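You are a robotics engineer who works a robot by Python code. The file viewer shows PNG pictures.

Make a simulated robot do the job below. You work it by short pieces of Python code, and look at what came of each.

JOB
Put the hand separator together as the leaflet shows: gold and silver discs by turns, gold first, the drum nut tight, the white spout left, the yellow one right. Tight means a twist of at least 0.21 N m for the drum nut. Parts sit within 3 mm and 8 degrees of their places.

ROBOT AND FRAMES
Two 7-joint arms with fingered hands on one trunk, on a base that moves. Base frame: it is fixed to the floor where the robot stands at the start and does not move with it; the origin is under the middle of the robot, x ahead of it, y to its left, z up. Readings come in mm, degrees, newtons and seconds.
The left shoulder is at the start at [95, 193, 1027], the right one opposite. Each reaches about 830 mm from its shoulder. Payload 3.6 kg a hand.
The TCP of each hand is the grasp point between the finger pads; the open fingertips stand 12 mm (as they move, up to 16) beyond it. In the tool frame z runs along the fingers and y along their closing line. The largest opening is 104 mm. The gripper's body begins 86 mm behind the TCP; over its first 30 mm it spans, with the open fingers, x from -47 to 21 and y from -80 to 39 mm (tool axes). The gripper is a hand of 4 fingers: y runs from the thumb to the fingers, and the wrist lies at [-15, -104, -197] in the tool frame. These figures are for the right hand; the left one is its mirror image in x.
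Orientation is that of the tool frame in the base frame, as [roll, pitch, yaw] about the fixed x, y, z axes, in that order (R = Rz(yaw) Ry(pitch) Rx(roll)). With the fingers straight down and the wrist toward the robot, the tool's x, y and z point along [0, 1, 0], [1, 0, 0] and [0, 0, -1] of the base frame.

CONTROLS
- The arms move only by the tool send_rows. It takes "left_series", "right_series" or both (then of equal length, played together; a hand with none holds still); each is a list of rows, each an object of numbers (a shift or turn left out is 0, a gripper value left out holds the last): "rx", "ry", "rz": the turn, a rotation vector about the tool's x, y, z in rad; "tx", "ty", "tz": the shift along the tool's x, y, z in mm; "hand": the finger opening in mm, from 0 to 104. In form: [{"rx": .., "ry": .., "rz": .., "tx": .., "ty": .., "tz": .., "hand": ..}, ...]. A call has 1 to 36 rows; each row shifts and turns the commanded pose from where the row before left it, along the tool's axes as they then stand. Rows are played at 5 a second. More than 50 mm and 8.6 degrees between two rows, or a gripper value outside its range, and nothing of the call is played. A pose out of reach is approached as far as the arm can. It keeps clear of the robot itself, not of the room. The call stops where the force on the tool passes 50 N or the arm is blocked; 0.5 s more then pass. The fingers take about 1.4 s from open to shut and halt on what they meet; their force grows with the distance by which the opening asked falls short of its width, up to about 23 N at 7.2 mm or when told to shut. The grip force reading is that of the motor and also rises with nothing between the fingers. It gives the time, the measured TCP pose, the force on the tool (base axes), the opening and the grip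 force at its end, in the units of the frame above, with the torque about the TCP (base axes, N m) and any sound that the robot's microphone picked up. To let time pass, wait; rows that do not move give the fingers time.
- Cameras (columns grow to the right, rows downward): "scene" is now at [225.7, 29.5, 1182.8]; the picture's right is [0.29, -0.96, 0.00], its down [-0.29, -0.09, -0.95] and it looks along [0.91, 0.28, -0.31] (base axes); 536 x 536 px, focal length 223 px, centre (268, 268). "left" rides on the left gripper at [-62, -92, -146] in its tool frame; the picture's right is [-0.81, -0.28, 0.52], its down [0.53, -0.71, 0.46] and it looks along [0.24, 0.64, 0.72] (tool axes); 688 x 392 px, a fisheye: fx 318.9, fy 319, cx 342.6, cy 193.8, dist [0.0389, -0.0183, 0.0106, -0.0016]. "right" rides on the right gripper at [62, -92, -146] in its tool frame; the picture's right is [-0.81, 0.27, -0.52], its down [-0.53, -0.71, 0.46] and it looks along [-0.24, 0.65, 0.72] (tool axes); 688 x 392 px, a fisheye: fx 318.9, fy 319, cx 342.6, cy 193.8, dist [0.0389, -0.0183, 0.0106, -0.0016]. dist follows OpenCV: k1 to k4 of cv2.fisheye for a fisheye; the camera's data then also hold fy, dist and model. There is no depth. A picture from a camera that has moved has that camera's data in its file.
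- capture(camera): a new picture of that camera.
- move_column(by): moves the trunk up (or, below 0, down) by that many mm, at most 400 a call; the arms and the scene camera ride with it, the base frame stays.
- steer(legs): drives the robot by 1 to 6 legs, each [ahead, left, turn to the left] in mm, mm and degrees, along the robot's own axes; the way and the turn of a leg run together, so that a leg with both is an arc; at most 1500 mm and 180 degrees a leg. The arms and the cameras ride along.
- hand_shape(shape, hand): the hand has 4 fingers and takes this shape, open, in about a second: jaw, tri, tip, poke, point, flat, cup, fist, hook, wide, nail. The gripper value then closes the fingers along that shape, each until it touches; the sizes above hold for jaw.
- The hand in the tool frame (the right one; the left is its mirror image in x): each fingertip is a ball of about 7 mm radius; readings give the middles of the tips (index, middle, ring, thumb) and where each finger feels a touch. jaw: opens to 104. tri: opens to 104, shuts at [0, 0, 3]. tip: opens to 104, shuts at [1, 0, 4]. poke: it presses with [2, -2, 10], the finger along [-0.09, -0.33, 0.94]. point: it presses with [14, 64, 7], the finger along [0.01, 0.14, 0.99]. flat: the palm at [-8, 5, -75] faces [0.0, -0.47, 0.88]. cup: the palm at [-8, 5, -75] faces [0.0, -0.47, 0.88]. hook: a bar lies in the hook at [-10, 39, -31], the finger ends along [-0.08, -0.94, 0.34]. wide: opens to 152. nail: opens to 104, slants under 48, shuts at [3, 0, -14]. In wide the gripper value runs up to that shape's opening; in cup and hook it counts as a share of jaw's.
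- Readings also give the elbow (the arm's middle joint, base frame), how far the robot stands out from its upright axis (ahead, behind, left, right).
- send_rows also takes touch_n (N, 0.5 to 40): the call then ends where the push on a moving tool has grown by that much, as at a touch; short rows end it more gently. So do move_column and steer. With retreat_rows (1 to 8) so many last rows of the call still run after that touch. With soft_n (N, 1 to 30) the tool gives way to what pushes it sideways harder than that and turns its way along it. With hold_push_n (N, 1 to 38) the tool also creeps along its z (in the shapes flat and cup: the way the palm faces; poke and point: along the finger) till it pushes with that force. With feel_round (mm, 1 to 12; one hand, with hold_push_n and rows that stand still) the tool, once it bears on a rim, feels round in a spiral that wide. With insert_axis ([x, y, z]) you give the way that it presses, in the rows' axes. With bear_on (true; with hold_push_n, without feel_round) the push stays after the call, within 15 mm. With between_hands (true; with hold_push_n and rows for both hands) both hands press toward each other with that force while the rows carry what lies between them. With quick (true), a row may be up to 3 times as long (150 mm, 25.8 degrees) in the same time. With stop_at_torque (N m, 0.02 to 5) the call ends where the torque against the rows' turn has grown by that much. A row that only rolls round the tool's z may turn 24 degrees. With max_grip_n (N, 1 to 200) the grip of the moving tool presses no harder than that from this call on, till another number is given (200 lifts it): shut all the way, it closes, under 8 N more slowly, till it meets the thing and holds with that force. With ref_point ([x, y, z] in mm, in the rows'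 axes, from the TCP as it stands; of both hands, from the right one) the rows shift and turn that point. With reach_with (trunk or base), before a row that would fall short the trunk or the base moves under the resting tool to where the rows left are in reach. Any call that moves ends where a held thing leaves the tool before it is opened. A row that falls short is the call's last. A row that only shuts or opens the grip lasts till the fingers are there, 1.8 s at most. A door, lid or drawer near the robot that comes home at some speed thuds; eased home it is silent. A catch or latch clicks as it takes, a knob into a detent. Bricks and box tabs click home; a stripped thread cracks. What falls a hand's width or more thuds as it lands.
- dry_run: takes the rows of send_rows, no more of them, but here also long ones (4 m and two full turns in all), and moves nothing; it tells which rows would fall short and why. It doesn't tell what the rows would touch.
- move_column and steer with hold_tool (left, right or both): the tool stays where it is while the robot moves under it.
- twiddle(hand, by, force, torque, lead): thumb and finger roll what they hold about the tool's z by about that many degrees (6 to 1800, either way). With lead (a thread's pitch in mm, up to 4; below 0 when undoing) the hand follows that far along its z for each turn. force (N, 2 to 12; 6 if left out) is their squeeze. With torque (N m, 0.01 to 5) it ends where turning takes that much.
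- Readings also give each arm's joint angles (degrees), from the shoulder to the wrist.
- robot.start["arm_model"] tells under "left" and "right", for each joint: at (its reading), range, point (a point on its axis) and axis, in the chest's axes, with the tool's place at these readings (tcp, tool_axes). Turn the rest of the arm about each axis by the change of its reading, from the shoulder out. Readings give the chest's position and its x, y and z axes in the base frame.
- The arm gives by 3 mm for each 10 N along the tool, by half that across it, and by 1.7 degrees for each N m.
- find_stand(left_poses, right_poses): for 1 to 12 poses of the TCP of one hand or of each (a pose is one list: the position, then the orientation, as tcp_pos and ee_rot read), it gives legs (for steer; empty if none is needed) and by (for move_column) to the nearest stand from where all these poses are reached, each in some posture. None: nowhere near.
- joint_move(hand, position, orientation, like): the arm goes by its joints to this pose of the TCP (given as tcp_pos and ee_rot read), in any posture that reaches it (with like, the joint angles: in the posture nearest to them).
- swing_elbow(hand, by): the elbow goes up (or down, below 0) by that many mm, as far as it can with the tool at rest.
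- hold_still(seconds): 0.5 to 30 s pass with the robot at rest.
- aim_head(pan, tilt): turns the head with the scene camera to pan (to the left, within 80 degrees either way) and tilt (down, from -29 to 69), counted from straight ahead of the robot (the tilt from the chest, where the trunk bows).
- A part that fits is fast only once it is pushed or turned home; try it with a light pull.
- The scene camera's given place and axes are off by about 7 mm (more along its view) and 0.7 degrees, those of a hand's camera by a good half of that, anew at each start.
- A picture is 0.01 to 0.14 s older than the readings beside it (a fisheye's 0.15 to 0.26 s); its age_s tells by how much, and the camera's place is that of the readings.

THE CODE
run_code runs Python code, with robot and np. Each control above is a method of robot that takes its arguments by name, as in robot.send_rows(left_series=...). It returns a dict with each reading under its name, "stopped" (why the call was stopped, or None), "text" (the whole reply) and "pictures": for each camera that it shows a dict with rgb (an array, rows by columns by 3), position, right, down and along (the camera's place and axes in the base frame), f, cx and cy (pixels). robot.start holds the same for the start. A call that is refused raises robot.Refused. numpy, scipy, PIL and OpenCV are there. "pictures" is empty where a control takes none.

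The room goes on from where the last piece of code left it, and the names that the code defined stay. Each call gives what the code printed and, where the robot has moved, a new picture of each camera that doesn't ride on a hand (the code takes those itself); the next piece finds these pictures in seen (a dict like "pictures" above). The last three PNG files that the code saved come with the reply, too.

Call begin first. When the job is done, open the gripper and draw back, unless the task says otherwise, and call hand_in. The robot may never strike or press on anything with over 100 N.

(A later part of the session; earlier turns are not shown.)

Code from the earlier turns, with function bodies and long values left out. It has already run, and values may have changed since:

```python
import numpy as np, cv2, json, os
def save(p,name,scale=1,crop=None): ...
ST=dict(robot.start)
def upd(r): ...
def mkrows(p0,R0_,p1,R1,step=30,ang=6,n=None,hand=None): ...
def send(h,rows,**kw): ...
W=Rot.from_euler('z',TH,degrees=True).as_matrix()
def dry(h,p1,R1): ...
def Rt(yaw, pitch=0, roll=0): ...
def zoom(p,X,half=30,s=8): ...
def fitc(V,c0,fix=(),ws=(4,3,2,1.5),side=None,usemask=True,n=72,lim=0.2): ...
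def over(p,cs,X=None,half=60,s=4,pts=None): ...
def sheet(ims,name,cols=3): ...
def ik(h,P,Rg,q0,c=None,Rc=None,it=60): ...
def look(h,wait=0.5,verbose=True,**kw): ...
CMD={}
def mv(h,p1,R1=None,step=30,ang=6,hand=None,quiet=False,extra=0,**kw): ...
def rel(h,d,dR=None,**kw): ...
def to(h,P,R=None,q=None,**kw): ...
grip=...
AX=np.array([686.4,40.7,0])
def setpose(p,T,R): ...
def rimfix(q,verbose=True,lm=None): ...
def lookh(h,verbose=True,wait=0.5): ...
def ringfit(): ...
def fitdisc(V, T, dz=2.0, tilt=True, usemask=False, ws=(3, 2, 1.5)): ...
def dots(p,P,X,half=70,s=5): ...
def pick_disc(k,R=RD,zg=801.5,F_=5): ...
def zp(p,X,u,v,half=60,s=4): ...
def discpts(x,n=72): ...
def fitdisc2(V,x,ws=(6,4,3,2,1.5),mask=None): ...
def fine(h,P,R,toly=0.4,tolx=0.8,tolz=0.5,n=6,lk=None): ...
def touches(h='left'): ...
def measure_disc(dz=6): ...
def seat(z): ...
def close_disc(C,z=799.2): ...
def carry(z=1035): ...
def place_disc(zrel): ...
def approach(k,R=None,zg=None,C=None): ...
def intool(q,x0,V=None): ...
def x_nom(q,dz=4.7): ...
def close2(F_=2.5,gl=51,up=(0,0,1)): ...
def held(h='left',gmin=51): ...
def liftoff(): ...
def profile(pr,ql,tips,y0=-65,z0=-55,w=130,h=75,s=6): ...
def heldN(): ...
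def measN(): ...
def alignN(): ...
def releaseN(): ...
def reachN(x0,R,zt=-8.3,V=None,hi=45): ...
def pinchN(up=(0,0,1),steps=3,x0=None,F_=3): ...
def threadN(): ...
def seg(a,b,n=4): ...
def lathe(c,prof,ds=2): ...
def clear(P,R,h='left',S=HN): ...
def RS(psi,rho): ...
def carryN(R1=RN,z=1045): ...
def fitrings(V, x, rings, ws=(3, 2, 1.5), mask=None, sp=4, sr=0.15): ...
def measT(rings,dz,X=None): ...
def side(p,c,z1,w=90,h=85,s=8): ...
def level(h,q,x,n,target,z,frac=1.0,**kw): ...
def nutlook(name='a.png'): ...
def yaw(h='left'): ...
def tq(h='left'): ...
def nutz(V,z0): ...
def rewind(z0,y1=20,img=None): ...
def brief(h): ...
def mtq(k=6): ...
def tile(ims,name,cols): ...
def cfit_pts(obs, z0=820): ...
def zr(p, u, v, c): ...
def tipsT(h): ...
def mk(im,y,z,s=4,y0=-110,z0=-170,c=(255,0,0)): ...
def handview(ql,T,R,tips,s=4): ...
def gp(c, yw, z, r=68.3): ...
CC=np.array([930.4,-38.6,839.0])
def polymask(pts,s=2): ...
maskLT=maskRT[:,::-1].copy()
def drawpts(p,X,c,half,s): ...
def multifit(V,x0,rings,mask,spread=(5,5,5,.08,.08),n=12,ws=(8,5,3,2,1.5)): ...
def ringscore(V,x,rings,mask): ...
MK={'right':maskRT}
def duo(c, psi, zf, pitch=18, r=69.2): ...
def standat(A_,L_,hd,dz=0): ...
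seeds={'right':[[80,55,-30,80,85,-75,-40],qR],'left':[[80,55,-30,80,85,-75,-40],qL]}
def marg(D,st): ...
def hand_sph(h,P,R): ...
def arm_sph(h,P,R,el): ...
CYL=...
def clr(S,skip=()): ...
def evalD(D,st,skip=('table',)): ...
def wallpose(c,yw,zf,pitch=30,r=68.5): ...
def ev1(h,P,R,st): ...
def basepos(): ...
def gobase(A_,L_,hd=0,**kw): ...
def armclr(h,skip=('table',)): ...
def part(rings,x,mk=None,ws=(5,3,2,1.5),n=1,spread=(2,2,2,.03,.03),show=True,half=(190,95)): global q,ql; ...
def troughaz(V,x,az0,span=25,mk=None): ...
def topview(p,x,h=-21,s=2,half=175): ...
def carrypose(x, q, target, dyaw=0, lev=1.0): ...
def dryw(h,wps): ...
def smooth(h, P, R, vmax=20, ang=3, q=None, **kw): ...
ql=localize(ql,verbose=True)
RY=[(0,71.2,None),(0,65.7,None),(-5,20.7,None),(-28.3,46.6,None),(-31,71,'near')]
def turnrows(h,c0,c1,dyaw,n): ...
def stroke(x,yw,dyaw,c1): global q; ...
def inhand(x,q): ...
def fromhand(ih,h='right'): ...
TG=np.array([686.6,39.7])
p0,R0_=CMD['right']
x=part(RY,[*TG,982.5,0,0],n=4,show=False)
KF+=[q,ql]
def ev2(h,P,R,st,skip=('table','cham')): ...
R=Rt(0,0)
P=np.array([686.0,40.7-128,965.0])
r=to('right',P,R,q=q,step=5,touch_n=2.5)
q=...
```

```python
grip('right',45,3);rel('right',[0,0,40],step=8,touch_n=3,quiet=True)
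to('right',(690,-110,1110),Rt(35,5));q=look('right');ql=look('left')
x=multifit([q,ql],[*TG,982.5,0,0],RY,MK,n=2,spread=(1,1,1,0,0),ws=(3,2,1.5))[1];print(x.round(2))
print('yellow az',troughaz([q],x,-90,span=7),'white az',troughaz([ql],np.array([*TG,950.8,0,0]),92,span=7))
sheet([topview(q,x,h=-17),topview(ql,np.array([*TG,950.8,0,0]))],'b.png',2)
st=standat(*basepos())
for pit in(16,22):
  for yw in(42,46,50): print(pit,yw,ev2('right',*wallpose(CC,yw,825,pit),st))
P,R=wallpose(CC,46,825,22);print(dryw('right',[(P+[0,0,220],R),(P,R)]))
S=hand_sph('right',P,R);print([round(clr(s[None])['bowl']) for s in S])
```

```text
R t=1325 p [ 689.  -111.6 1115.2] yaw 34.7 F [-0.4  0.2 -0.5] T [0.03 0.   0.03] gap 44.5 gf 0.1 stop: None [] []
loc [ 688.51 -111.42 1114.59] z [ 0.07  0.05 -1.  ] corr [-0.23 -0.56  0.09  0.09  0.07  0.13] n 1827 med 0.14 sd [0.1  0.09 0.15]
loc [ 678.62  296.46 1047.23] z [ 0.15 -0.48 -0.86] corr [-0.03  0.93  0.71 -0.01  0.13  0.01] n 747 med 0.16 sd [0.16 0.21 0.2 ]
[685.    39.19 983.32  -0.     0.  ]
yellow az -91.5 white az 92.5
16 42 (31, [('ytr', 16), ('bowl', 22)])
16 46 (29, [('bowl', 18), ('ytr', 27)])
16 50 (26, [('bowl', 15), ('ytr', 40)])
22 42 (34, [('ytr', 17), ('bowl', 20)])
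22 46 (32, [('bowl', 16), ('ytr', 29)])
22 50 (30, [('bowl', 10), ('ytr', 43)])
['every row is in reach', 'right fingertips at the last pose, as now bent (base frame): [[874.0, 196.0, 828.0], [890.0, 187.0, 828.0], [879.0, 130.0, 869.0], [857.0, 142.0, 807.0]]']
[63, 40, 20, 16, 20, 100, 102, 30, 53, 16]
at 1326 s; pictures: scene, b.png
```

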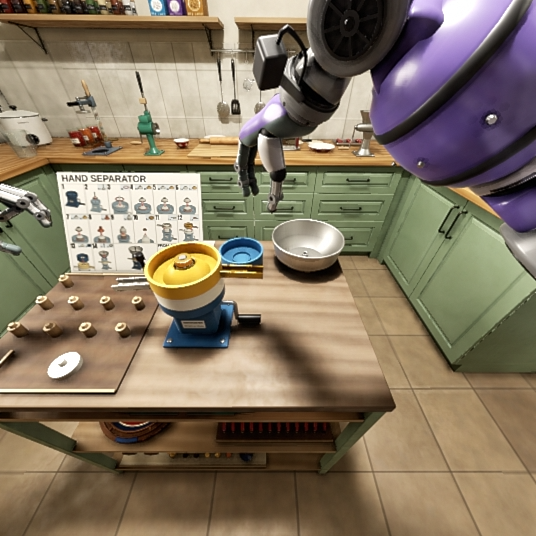

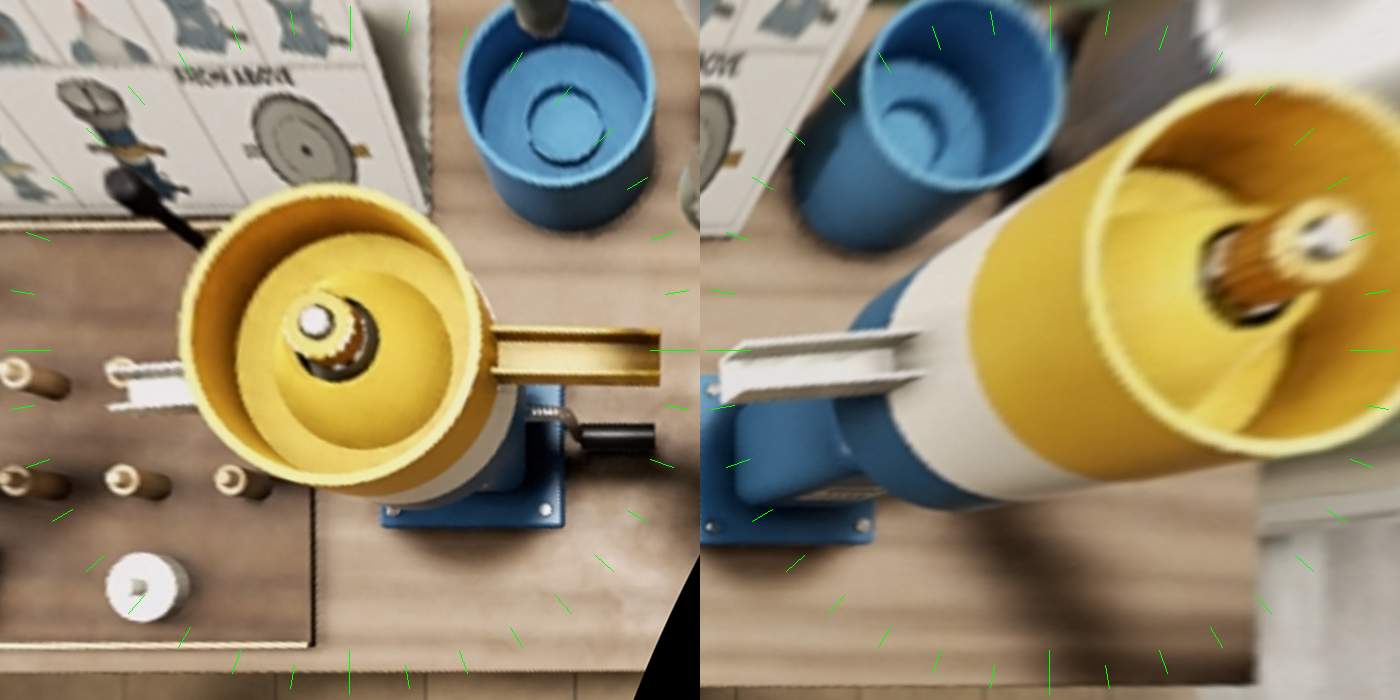

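```python
def hand_sph(h,P,R):
    S=np.array([[-15,-104,-197,48],[-15,-85,-165,44],[-13,-65,-135,42],[-12,-30,-110,36],[-12,10,-90,34],[62,-92,-146,26],[68,-106,-162,32],[35,-100,-175,25],[0,-25,-55,20],[0,35,-35,18],[-28,10,-45,18]],float)
    if h=='left': S[:,0]*=-1
    return np.c_[P+S[:,:3]@R.T,S[:,3]]
CYL['ytr']=[(684,l,14,947,970) for l in(-44,-64,-84,-104)]
for yw in(46,50,54):
    P,R=wallpose(CC,yw,826,21);print(yw,[{k:round(v) for k,v in clr(hand_sph('right',P+[0,0,dz],R),('cham',)).items() if v<60} for dz in(0,30,60,100)])
P,R=wallpose(CC,50,826,21)
to('right',P+[0,0,230],R,hand=18);print(armclr('right'),ST['right_joint angles'])
to('right',P+[0,0,110],R,step=15);print(armclr('right'),W.T@ST['right_elbow'])
RC=[(0,71.2,None),(0,65.6,None),(-36.5,66,'far'),(-29.5,28.8,'far'),(-54,71,'near')]
x=part(RC,[*CC,0,0],n=3,spread=(1,1,1,0,0))
```

```text
46 [{'bowl': 16, 'ytr': 19}, {'bowl': 23, 'ytr': 18}, {'bowl': 45, 'ytr': 26}, {'ytr': 53}]
50 [{'bowl': 12, 'ytr': 35}, {'bowl': 20, 'ytr': 35}, {'bowl': 43, 'ytr': 41}, {}]
54 [{'bowl': 7, 'ytr': 52}, {'bowl': 17, 'ytr': 51}, {'bowl': 41, 'ytr': 56}, {}]
R t=1328 p [ 883.4  -93.1 1053.3] yaw 50.3 F [-0.2  1.   1.5] T [ 0.01 -0.    0.01] gap 18.6 gf 0.1 stop: None [] []
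{} [114.2, 9.3, -51.3, 48.0, 78.9, -57.6, -22.6]
R t=1330 p [887.  -90.1 936.1] yaw 49.9 F [ 0.8 -0.   0.4] T [ 0.01 -0.02  0.02] gap 18.6 gf 0.0 stop: None [] []
{'bowl': 89, 'ytr': 71} [ 535.21 -352.21 1040.9 ]
part [930.5 -38.6 838.7] normal(deg) [ 0. -0.] score 289 | tcp [886.7 -89.5 935.4] in tool [ -0.4  27.7 114.4] [-0.    0.36 -0.93]
at 1331 s; pictures: scene, a.png
```

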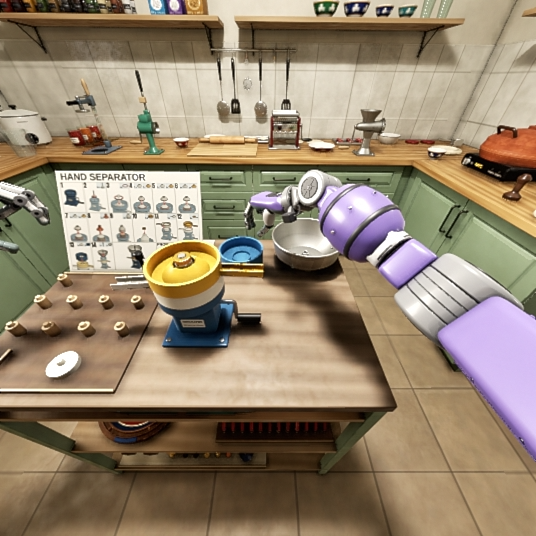

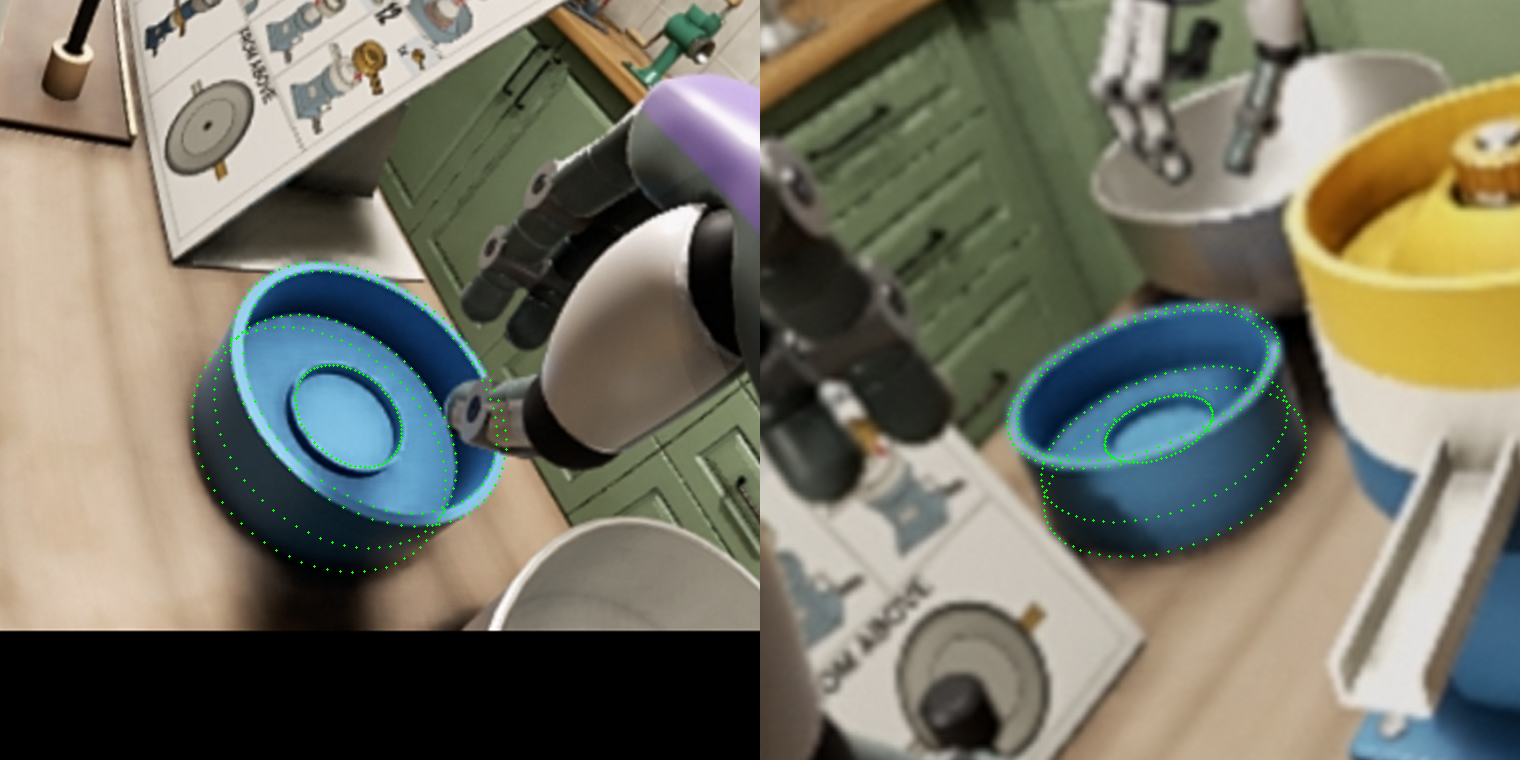

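```python
P,R=wallpose(x,49,826,21)
r=to('right',P+[0,0,40],R,q=q,step=6,touch_n=3);print(armclr('right'))
q=fine('right',P+[0,0,40],R,n=2,toly=1.2,tolx=2,tolz=1.2)
r=to('right',P,R,q=q,step=4,touch_n=3);print(armclr('right'),W.T@ST['right_elbow'])
if not r['stopped']:
    grip('right',0,4,max_grip_n=12);brief('right')
    mv('right',P+[0,0,22],R,step=3,extra=3)
    x=part(RC,x+[0,0,20,0,0],n=8,spread=(2,2,3,.05,.05))
```

```text
R t=1334 p [884.5 -93.4 862.2] yaw 48.9 F [-0.5  0.6  0.4] T [0.   0.04 0.  ] gap 18.6 gf 0.0 stop: None [] []
{'hous': 109, 'crank': 113, 'cham': 50, 'bowl': 24, 'ytr': 32}
  fine 0 err tool [-0.04  1.78 -2.23] ang 0.29 666
  fine 1 err tool [-0.04 -0.7   0.34] ang 0.51 666
R t=1338 p [885.8 -91.4 824. ] yaw 49.2 F [-0.1 -0.4  0. ] T [-0.02  0.03  0.  ] gap 18.6 gf 0.0 stop: None [] []
{'hous': 109, 'crank': 87, 'cham': 12, 'bowl': 11, 'ytr': 33} [ 515.01 -328.5   994.6 ]
R t=1340 p [885.7 -91.3 823.7] yaw 49.2 F [-0.   0.3  0.3] T [-0.09 -0.01 -0.02] gap 2.7 gf 11.9 stop: None ['right_mean force: [-0.07, -0.09, 0.19]', 'right_touch: [[10.9, 3.6, 2.4], [-10.0, 4.6, 1.9], -, [1.1, -2.0, 4.1]]'] []
R t=1342 p [885.6 -90.4 848.8] yaw 49.2 F [-1.4 -0.5 -1.3] T [-0.04  0.04  0.02] gap 2.8 gf 12.3 stop: None ['right_mean force: [0.36, 0.07, -0.55]', 'right_touch: [[9.9, 3.7, 1.8], [-10.0, 5.5, 2.4], -, [0.9, -1.4, 5.5]]'] []
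part [931.5 -38.5 858.3] normal(deg) [2.1 2.4] score 225 | tcp [884.6 -91.  848.3] in tool [-1.3 69.3 15.9] [-0.    0.41 -0.91]
at 1343 s; pictures: scene, a.png
```

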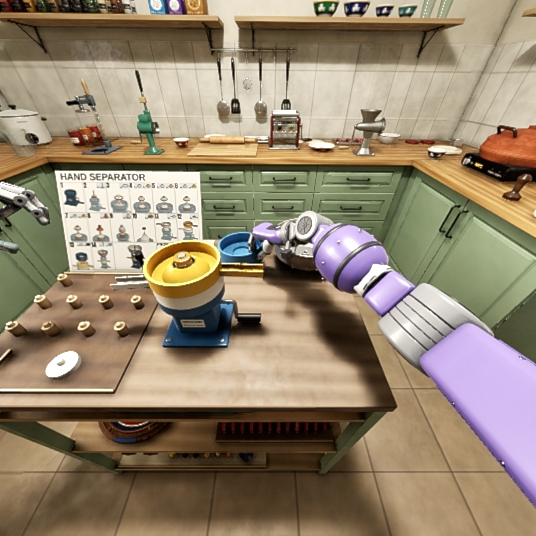

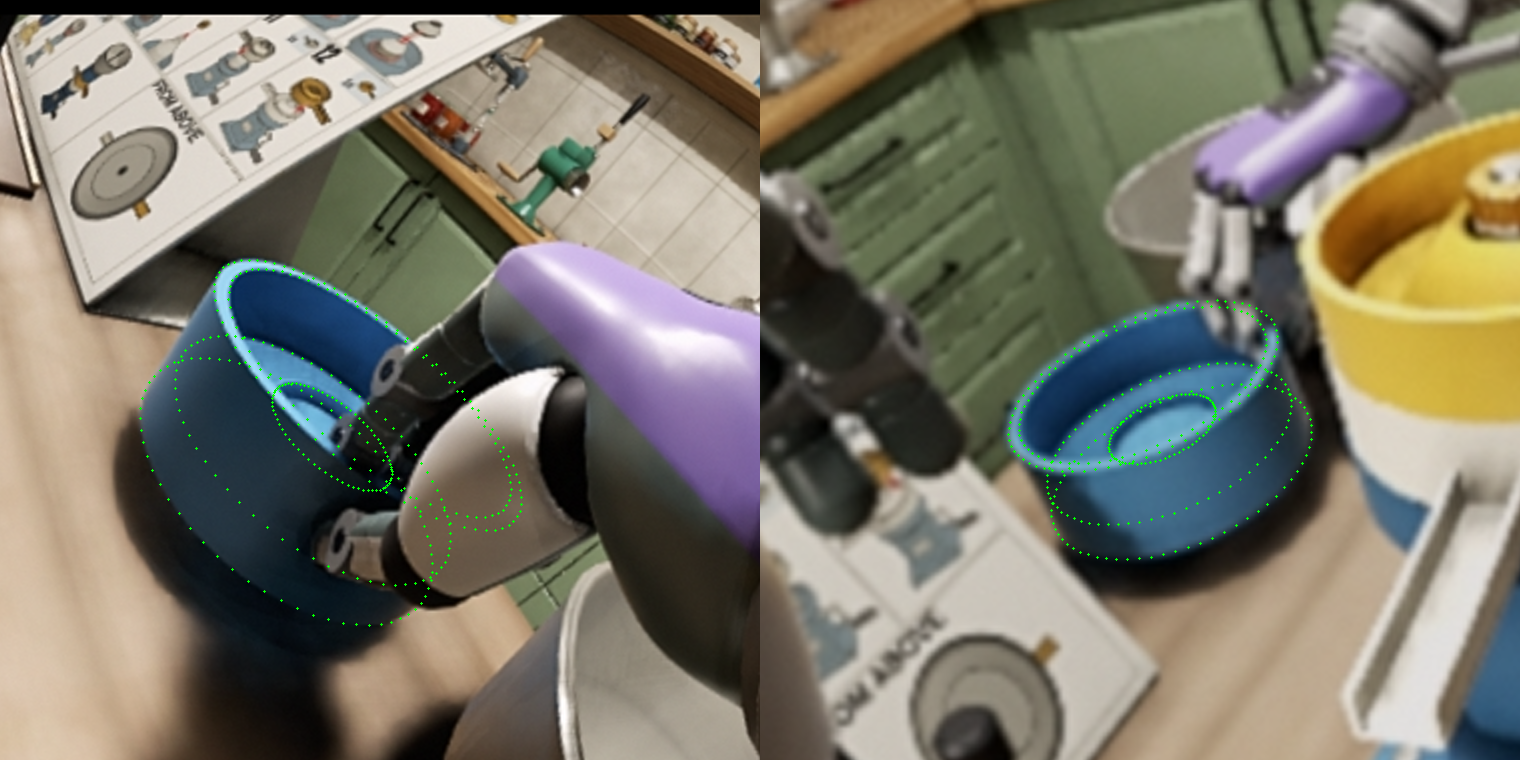

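```python
ih=inhand(x,q);upd(robot.hold_still(seconds=4));x=part(RC,x,n=3,show=False);ih2=inhand(x,q)
P1,R1=carrypose(x,q,[x[0],x[1],1073],0,1);P2,R2=carrypose(x,q,[*TG,1073],12,1);P3,R3=carrypose(x,q,[*TG,1036],12,1)
d=dryw('right',[(P1,R1),(P2,R2),(P3,R3)]);print(d[0])
if np.linalg.norm(ih2[0]-ih[0])<2 and d[0].startswith('every'):
    smooth('right',P1,R1,vmax=14,q=q)
    x=part(RC,fromhand(ih2),n=4);ih3=inhand(x,q)
    if np.linalg.norm(ih3[0]-ih2[0])<4 and ST['right_gripper_force']>8:
        smooth('right',P2,R2,vmax=18)
        x=part(RC,fromhand(ih3),n=5);print(armclr('right'))
```

```text
part [930.9 -38.4 857.7] normal(deg) [2.6 2.4] score 228 | tcp [884.5 -91.1 848.3] in tool [-0.8 69.  16.4] [-0.01  0.41 -0.91]
every row is in reach
R t=1352 p [ 884.8  -92.8 1059.8] yaw 49.4 F [ 0.2  0.5 -1.1] T [-0.02  0.02  0.  ] gap 2.2 gf 11.9 stop: None ['right_touch: [[10.3, 4.2, 1.8], [-8.2, 3.9, 0.7], -, [0.4, -1.6, 5.3]]'] []
part [ 932.   -41.6 1073.4] normal(deg) [-0.7  0.1] score 151 | tcp [ 884.5  -92.8 1059.4] in tool [-2.5 69.3 16.5] [ 0.    0.41 -0.91]
R t=1358 p [ 652.1  -21.4 1057.2] yaw 61.3 F [ 0.7  0.1 -1.3] T [-0.09  0.08 -0.01] gap 1.9 gf 12.0 stop: None ['right_touch: [[9.1, 3.9, 1.9], [-10.4, 4.1, 2.2], -, [1.8, -3.4, 5.2]]'] []
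part [ 688.5   38.4 1070.9] normal(deg) [-0.7  0.2] score 150 | tcp [ 652.1  -20.9 1057.4] in tool [-3.3 68.9 16.2] [ 0.01  0.41 -0.91]
{'hous': 97, 'ytr': 113}
at 1358 s; pictures: scene, a.png
```

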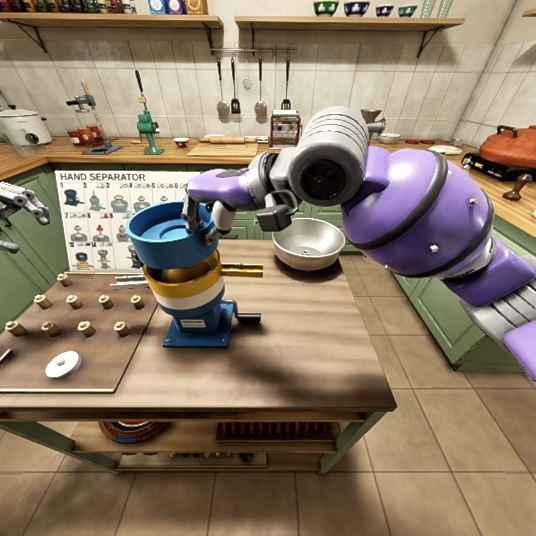

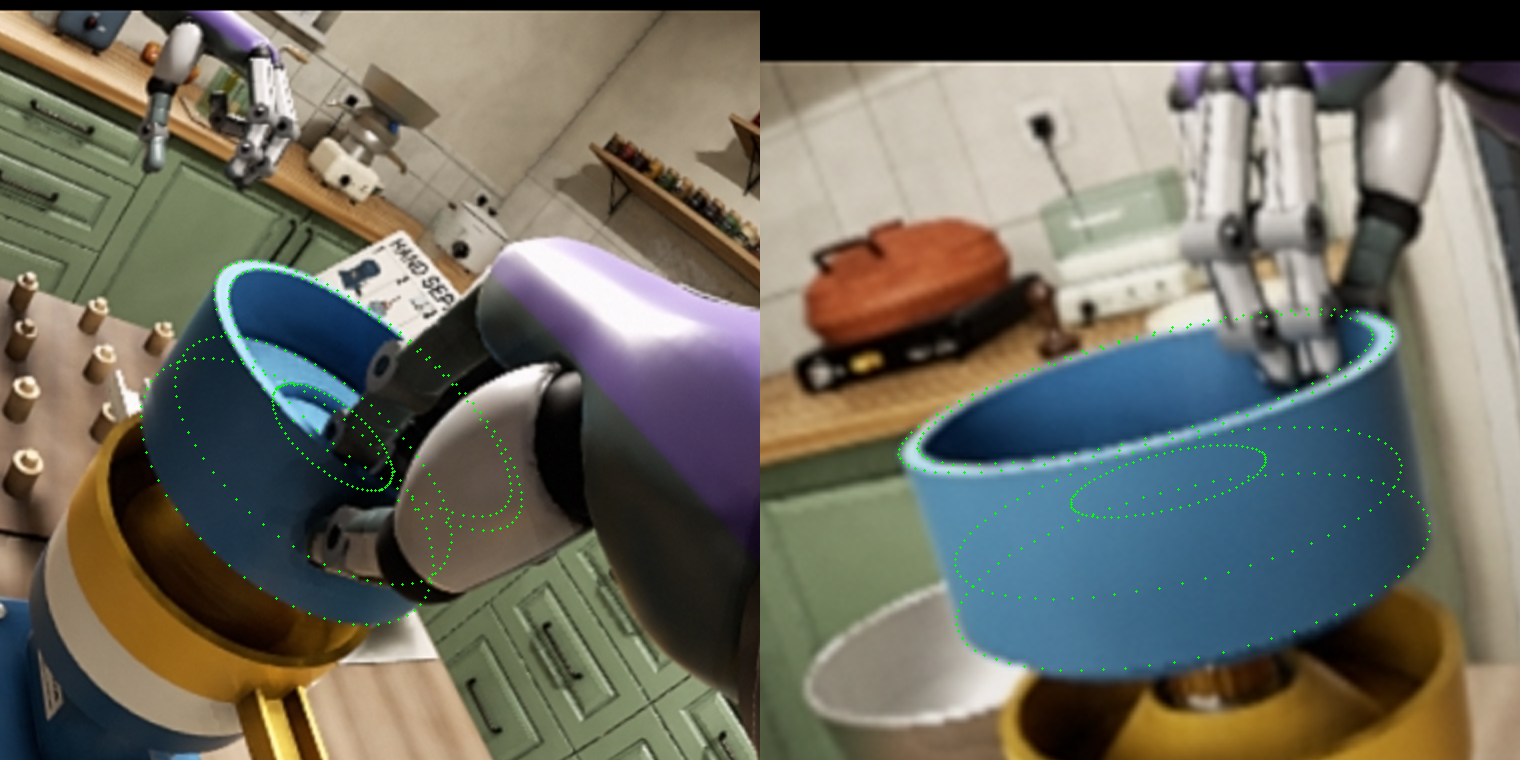

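```python
TG=np.array([685.5,40.0])
Pa,Ra=carrypose(x,q,[*TG,1045.5],0,0.7);smooth('right',Pa,Ra,vmax=6,ang=1.5,q=q,touch_n=3)
x=part(RC,[*TG,1045.5,0,0],n=5);print('bottom',x[:2]-56*np.array([x[4],-x[3]]))
RS=[(0,71.2,'near'),(-32,71,'near')]
for V in([q],[ql],[q,ql]): print(fitrings(V,[*TG,982.7,0,0],RS,mask=MK,sr=0.002,sp=1.5,ws=(2,1.5))[0].round(2))
```

```text
R t=1360 p [ 649.4  -19.3 1033.3] yaw 61.1 F [ 0.6 -0.1 -0.5] T [-0.09  0.03 -0.01] gap 2.3 gf 11.5 stop: None ['right_touch: [[10.3, 3.5, 1.5], [-9.4, 4.4, 2.2], -, [1.2, -3.2, 5.3]]'] []
part [ 685.5   39.1 1045.6] normal(deg) [-0.5 -0.2] score 182 | tcp [ 649.   -19.3 1031.3] in tool [-3.8 68.4 15.7] [ 0.01  0.41 -0.91]
bottom [686.02  39.29]
[685.61  39.8  981.43   0.     0.  ]
[684.81  39.39 982.45   0.    -0.  ]
[685.05  39.2  982.34   0.    -0.  ]
at 1360 s; pictures: scene, a.png
```

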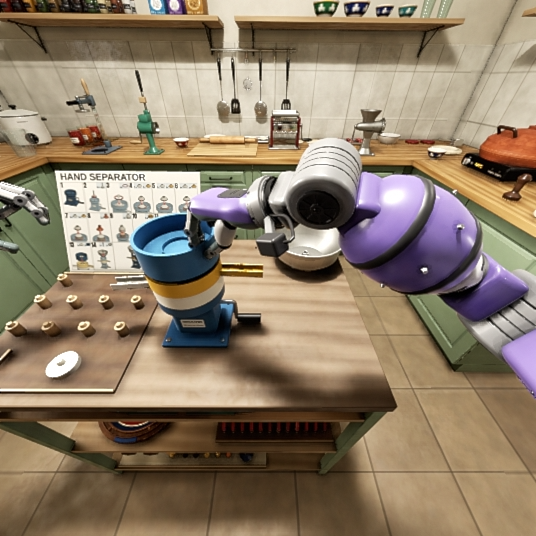

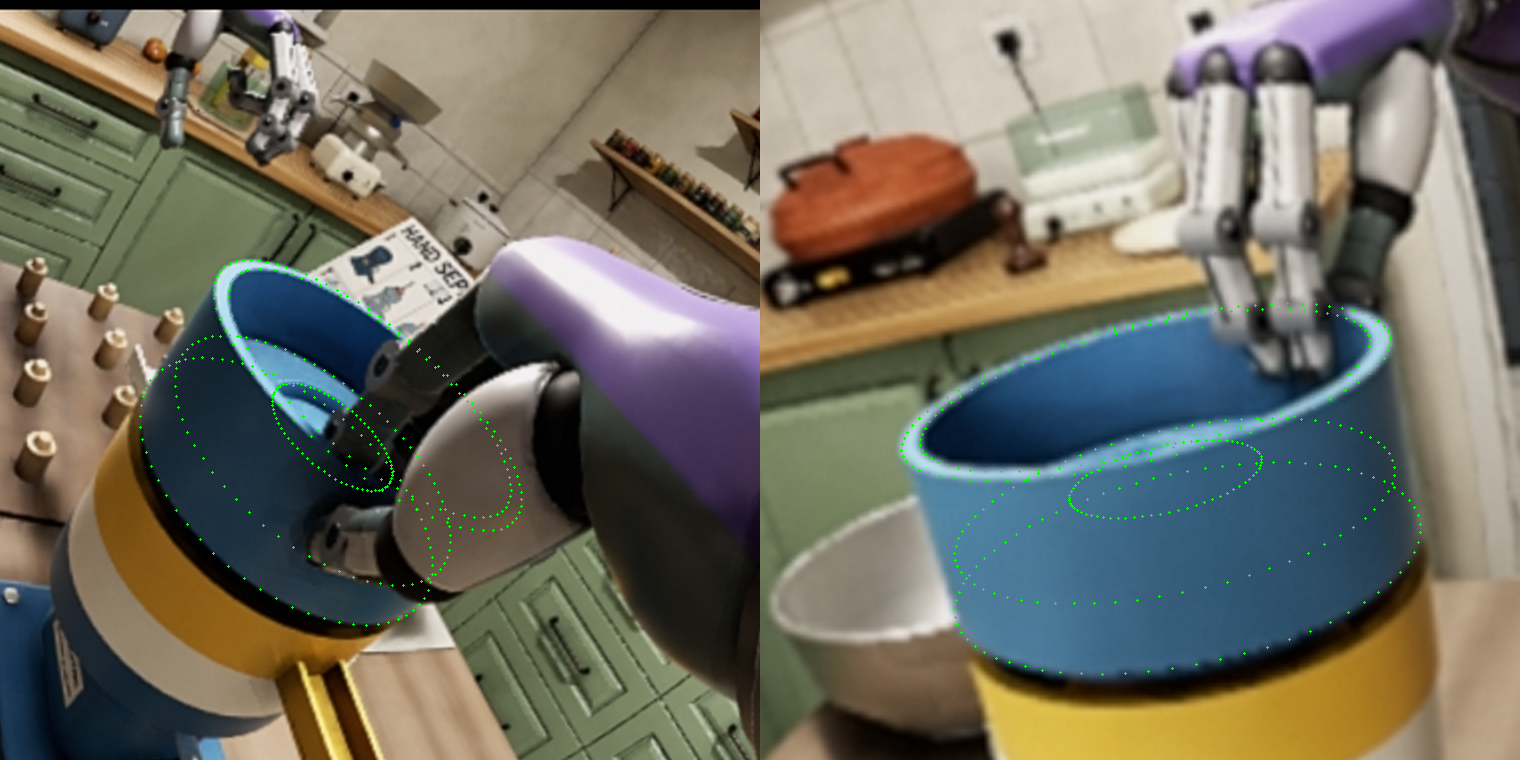

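```python
p0,R0_=CMD['right']
send('right',mkrows(p0,R0_,p0+[-0.3,0.5,-11.5],R0_,n=6),touch_n=2.5);brief('right')
x=part(RC,[*TG,1037,0,0],n=5,show=False)
grip('right',7,3,max_grip_n=3);grip('right',17,3);brief('right')
x=part(RC,[*TG,1037,0,0],n=5,show=False)
sheet([zoom(q,x[:3]-[0,0,50],127,3)[:760,:760],zoom(ql,x[:3]-[0,0,50],95,4)],'a.png',2)
```

```text
R t=1362 p [ 650.5  -19.1 1022.3] yaw 61.1 F [-0.3 -0.3  0.7] T [-0.04  0.04  0.  ] gap 2.3 gf 12.2 stop: stopped in row 6 (right hand): the force on the tool changed by as much as was asked; the commanded pose now lies on the row's line, as far along as the tool got ['right_touch: [[10.0, 3.6, 2.1], [-10.6, 4.0, 1.6], -, [-0.3, -2.6, 5.7]]'] []
part [ 685.7   39.9 1037.2] normal(deg) [-0.7 -0.9] score 181 | tcp [ 649.1  -19.3 1022.7] in tool [-3.5 69.2 15.8] [ 0.    0.4  -0.92]
R t=1365 p [ 650.4  -18.9 1022.2] yaw 61.1 F [ 0.1 -0.1  0.9] T [-0.02  0.02  0.01] gap 16.2 gf 0.1 stop: None ['right_mean force: [0.22, -0.08, 0.28]'] []
part [ 686.2   40.1 1036.2] normal(deg) [0.1 0. ] score 194 | tcp [ 650.   -17.7 1022.3] in tool [-3.8 67.7 15.9] [-0.    0.42 -0.91]
at 1366 s; pictures: scene, a.png
```

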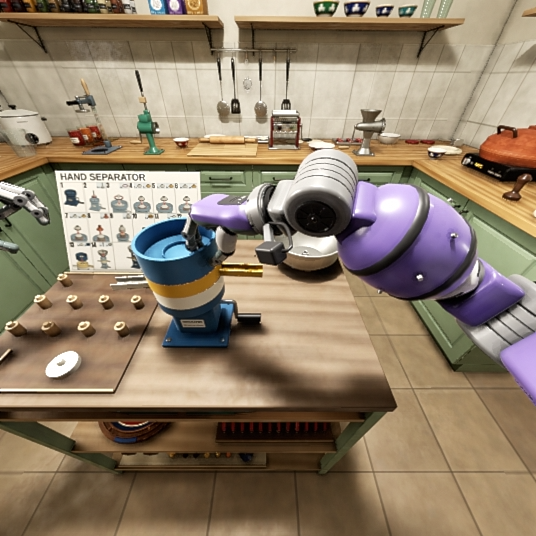

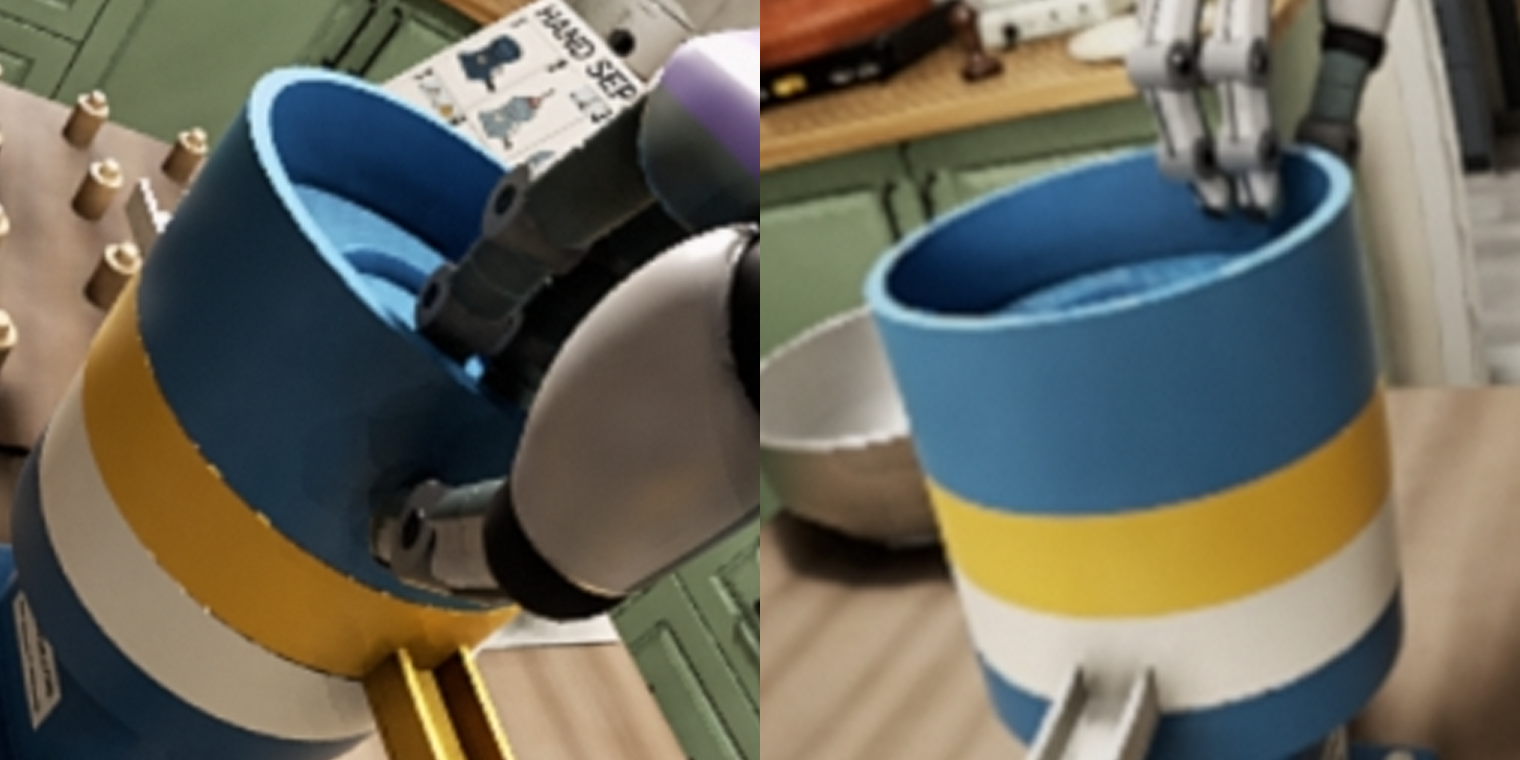

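```python
rel('right',[0,0,40],step=5,touch_n=3)
CYL['hous']=[(*AX[:2],71,781,1037)];CYL.pop('cham',None)
to('right',(690,-130,1130),Rt(35,10));q=look('right');KF.append(q)
VF=[]
for P_,R_ in[((600,350,900),Rt(-20,0)),((590,345,860),Rt(-50,10)),((570,300,870),Rt(0,0))]:
    d=dry('left',P_,R_)[0];print(d,{k:round(v) for k,v in clr(hand_sph('left',np.array(P_,float),R_)).items() if v<100})
    if d.startswith('every'):
        to('left',P_,R_);print(armclr('left'));VF.append(look('left'))
sheet([side(p,[567.8,296.8],840,w=80,h=80,s=7) for p in VF],'a.png',3);save(VF[-1],'b.png',2)
```

```text
R t=1368 p [ 650.7  -17.5 1062.8] yaw 61.1 F [-0.3 -0.  -0.4] T [ 0.02 -0.01  0.02] gap 16.2 gf 0.1 stop: None [] []
R t=1369 p [ 689.4 -130.  1130.9] yaw 35.0 F [ 0.4 -0.5 -0.2] T [ 0.02 -0.01  0.01] gap 16.2 gf 0.1 stop: None [] []
loc [ 688.83 -129.22 1130.53] z [ 0.14  0.1  -0.98] corr [-0.34  0.08  0.69  0.02  0.06 -0.06] n 2101 med 0.12 sd [0.1 0.1 0.1]
every row is in reach {}
L t=1371 p [598.1 350.7 899.1] yaw -19.9 F [-0.3 -0.2 -0.1] T [ 0.02  0.   -0.04] gap 49.0 gf 0.1 stop: None [] []
{}
loc [598.8  350.52 899.34] z [ 0.  0. -1.] corr [ 0.18 -0.18  0.67  0.01  0.03  0.02] n 2180 med 0.09 sd [0.08 0.07 0.1 ]
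every row is in reach {}
L t=1373 p [592.2 344.7 859.6] yaw -50.0 F [-0.2  0.7 -0.2] T [0.01 0.02 0.  ] gap 49.0 gf 0.1 stop: None [] []
{}
loc [592.47 343.82 859.13] z [ 0.11 -0.14 -0.98] corr [-0.15 -0.13 -0.22  0.03 -0.07  0.03] n 1271 med 0.12 sd [0.15 0.09 0.11]
every row is in reach {}
L t=1376 p [569.9 299.3 869.9] yaw -0.2 F [0.6 0.3 0.5] T [0.02 0.03 0.  ] gap 49.0 gf 0.0 stop: None [] []
{'wtr': 108}
loc [569.25 299.89 871.05] z [ 0.  0. -1.] corr [-0.35  0.08  1.09  0.   -0.05  0.01] n 1233 med 0.12 sd [0.17 0.08 0.14]
at 1377 s; pictures: scene, a.png, b.png
```

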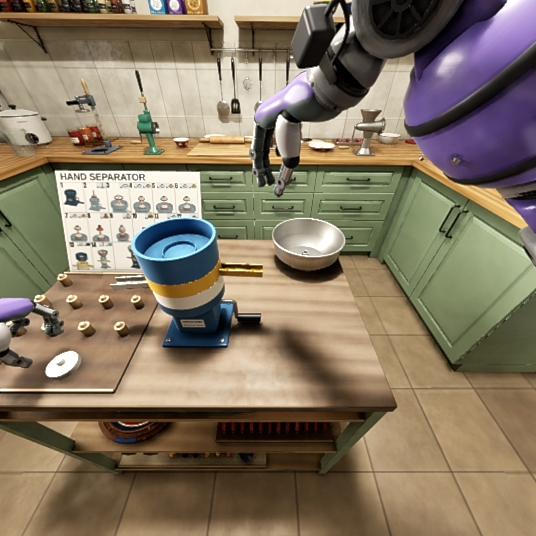

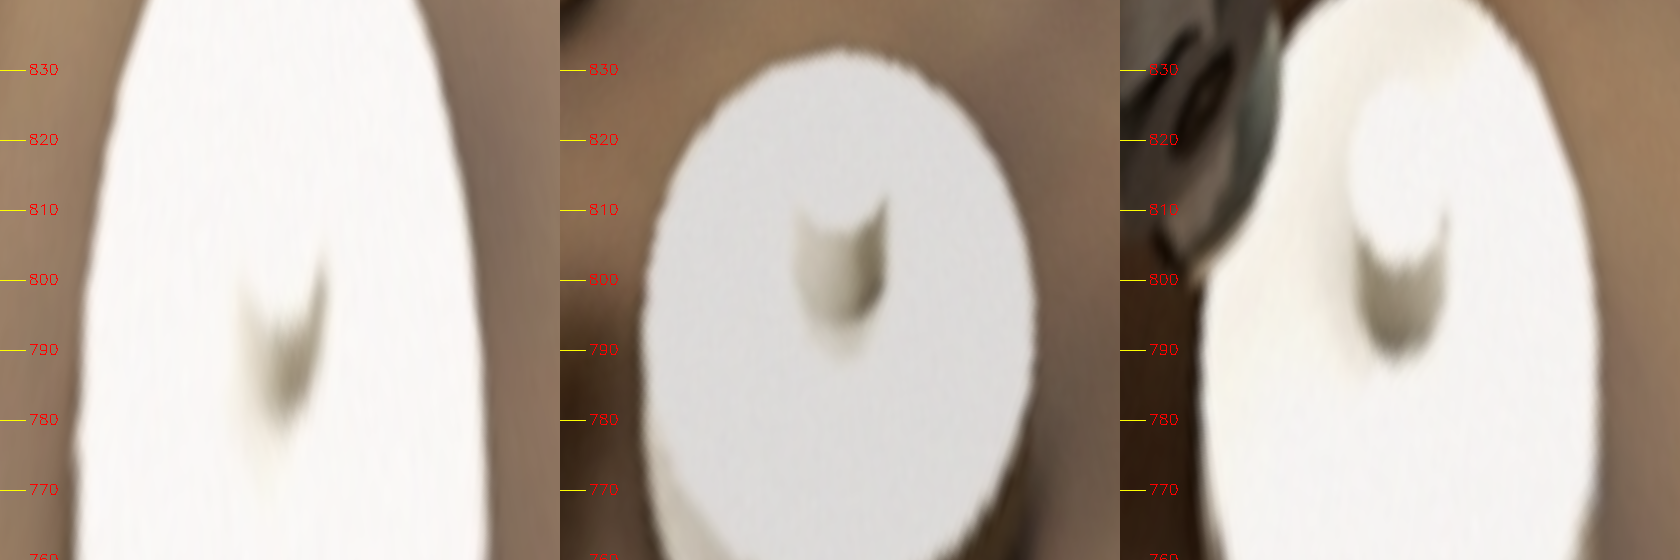

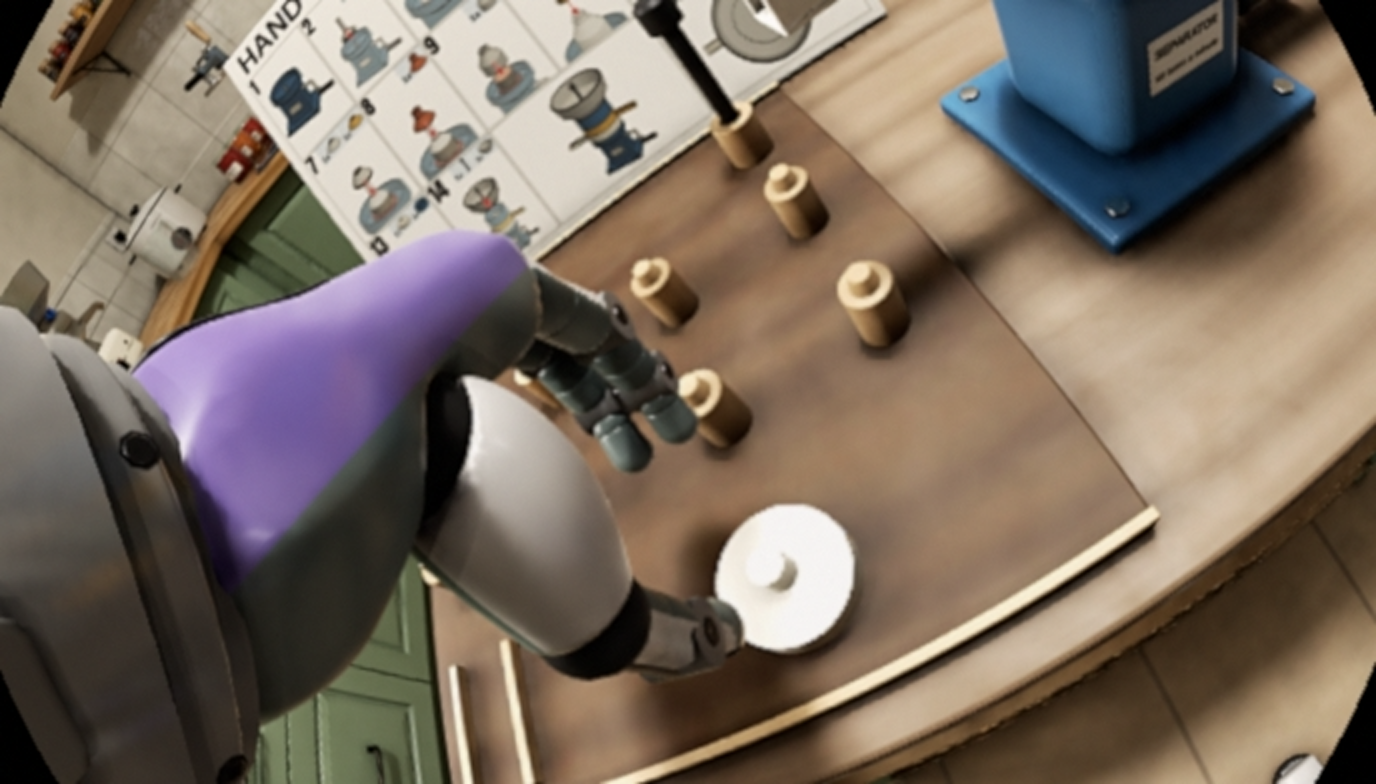

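```python
KF+=VF[:2]
c=fitc(VF,[567.8,296.8,801,27.5],side='far',ws=(3,2,1.5));print(c)
c2=fitc(VF,[*c[0][:2],786.5,c[0][3]],side='near',fix=(0,1,3),ws=(2,1.5),lim=0.5);print(c2)
CF=c[0]
R=Rt(-30,0);P=np.array([CF[0],CF[1],CF[2]+14.5])-1.7*R[:,1]
to('left',P+[0,0,22],R,hand=28,q=VF[-1],step=15)
ql=fine('left',P+[0,0,22],R,n=3,toly=0.7,tolx=0.6,tolz=0.8)
r=to('left',P,R,q=ql,step=3,touch_n=2.5)
ql=look('left');print((R.T@(ql['tcp']-P)).round(1),touches('left'))
sheet([over(ql,[CF,[*CF[:2],CF[2]+13,6.5]],half=95,s=6)],'a.png',1)
```

```text
(array([567.91, 296.77, 801.51,  27.29]), 0.22, 89)
(array([567.91, 296.77, 788.38,  27.29]), 0.2, 39)
L t=1378 p [565.6 296.8 838.9] yaw -29.7 F [1. 0. 0.] T [ 0.01  0.03 -0.02] gap 26.9 gf 0.2 stop: None [] []
  fine 0 err tool [0.38 0.99 0.77] ang 0.53 1837
  fine 1 err tool [ 0.38 -0.47 -0.22] ang 0.29 1793
resync
L t=1382 p [568.2 297.8 817.6] yaw -30.1 F [-0.3 -0.6 -0.2] T [-0.    0.02  0.01] gap 27.1 gf 0.1 stop: stopped in row 8 (left hand): the force on the tool changed by as much as was asked; the commanded pose now lies on the row's line, as far along as the tool got [] []
loc [567.43 297.74 817.18] z [ 0.01  0.   -1.  ] corr [-0.2  -0.96 -0.56  0.03 -0.06 -0.02] n 1661 med 0.10 sd [0.1  0.08 0.11]
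[ 0.6  0.8 -1.2] []
at 1383 s; pictures: scene, a.png
```

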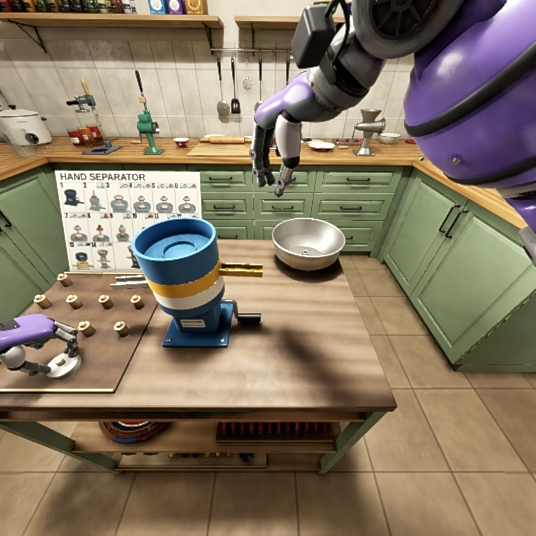

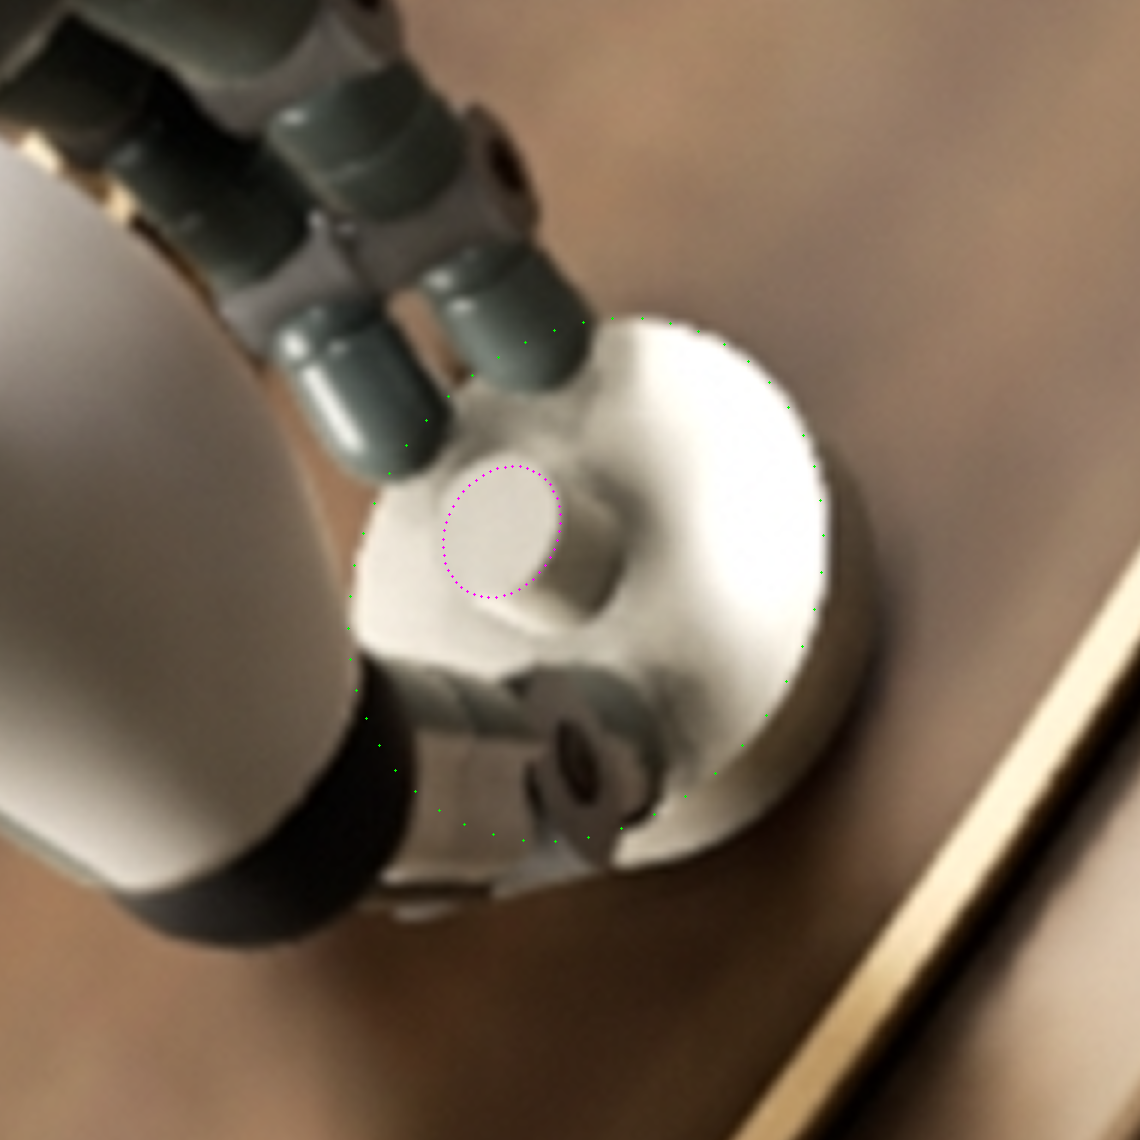

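```python
to('left',P+[0,0,-0.3],R,q=ql,step=1,extra=3);print(touches('left'))
grip('left',0,5,max_grip_n=5);brief('left');print(ST['left_fingertips'])
ql=look('left');im1=over(ql,[CF,[*CF[:2],CF[2]+13,6.5]],half=95,s=4)
rel('left',[0,0,16],step=4,extra=3);print(ST['left_fingertips'])
ql=look('left')
RF=[(0,27.3,None),(-13.5,27.3,'near')]
MK['left']=maskLT
sc,xf,nn,X=multifit([ql],[*CF[:2],CF[2]+16,0,0],RF,MK,spread=(1,1,1,.04,.04),n=6,ws=(4,3,2,1.5));print(sc,xf.round(2),np.degrees(nn[:2]).round(1),inhand(xf,ql))
sheet([im1,drawpts(ql,X,xf[:3],95,4)],'a.png',2)
```

```text
L t=1384 p [566.  297.3 816.8] yaw -30.1 F [ 0.3 -0.3  2.9] T [-0.04 -0.05  0.02] gap 27.1 gf 0.0 stop: None ['left_mean force: [0.69, 0.4, 2.22]', 'left_touch: [[-10.4, 22.2, 11.5], -, -, -]'] []
['left_touch: [[-10.4, 22.2, 11.5], -, -, -]']
L t=1385 p [565.5 297.2 816.8] yaw -30.1 F [ 0.7 -0.4  2.6] T [-0.05  0.   -0.01] gap 8.2 gf 5.1 stop: None ['left_mean force: [0.2, 0.2, 3.14]', 'left_touch: [[-4.9, 5.5, 9.3], [5.4, 0.9, 3.1], -, [0.3, -10.3, 1.9]]'] []
[[-9.0, 5.9, 3.6], [8.9, 6.0, 2.4], [25.2, -7.2, -59.1], [-0.2, -16.1, 2.2]]
loc [565.69 297.33 817.16] z [-0.  0. -1.] corr [-0.36 -0.4   0.28 -0.   -0.1  -0.02] n 1593 med 0.10 sd [0.13 0.12 0.11]
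L t=1388 p [566.  298.4 832.6] yaw -30.1 F [-0.  -0.7 -0.4] T [-0.03 -0.    0.03] gap 5.9 gf 4.5 stop: None ['left_mean force: [-0.4, -0.16, -0.26]', 'left_touch: [[-4.6, 2.2, 3.9], [5.4, 2.1, 2.7], -, [0.1, -9.9, 2.6]]'] []
[[-9.0, 5.9, 3.6], [8.9, 6.0, 2.4], [25.7, -5.0, -64.1], [-0.1, -15.4, 3.1]]
loc [565.46 298.46 832.74] z [-0.  0. -1.] corr [-0.35  0.13  0.12 -0.02 -0.03  0.  ] n 1770 med 0.09 sd [0.12 0.09 0.11]
36.37051869811523 [569.14 299.08 805.76  -0.05  -0.03] [-1.9  3. ] (array([ 2.32,  3.01, 26.97]), array([ 0.03, -0.06, -1.  ]))
at 1388 s; pictures: scene, a.png
```

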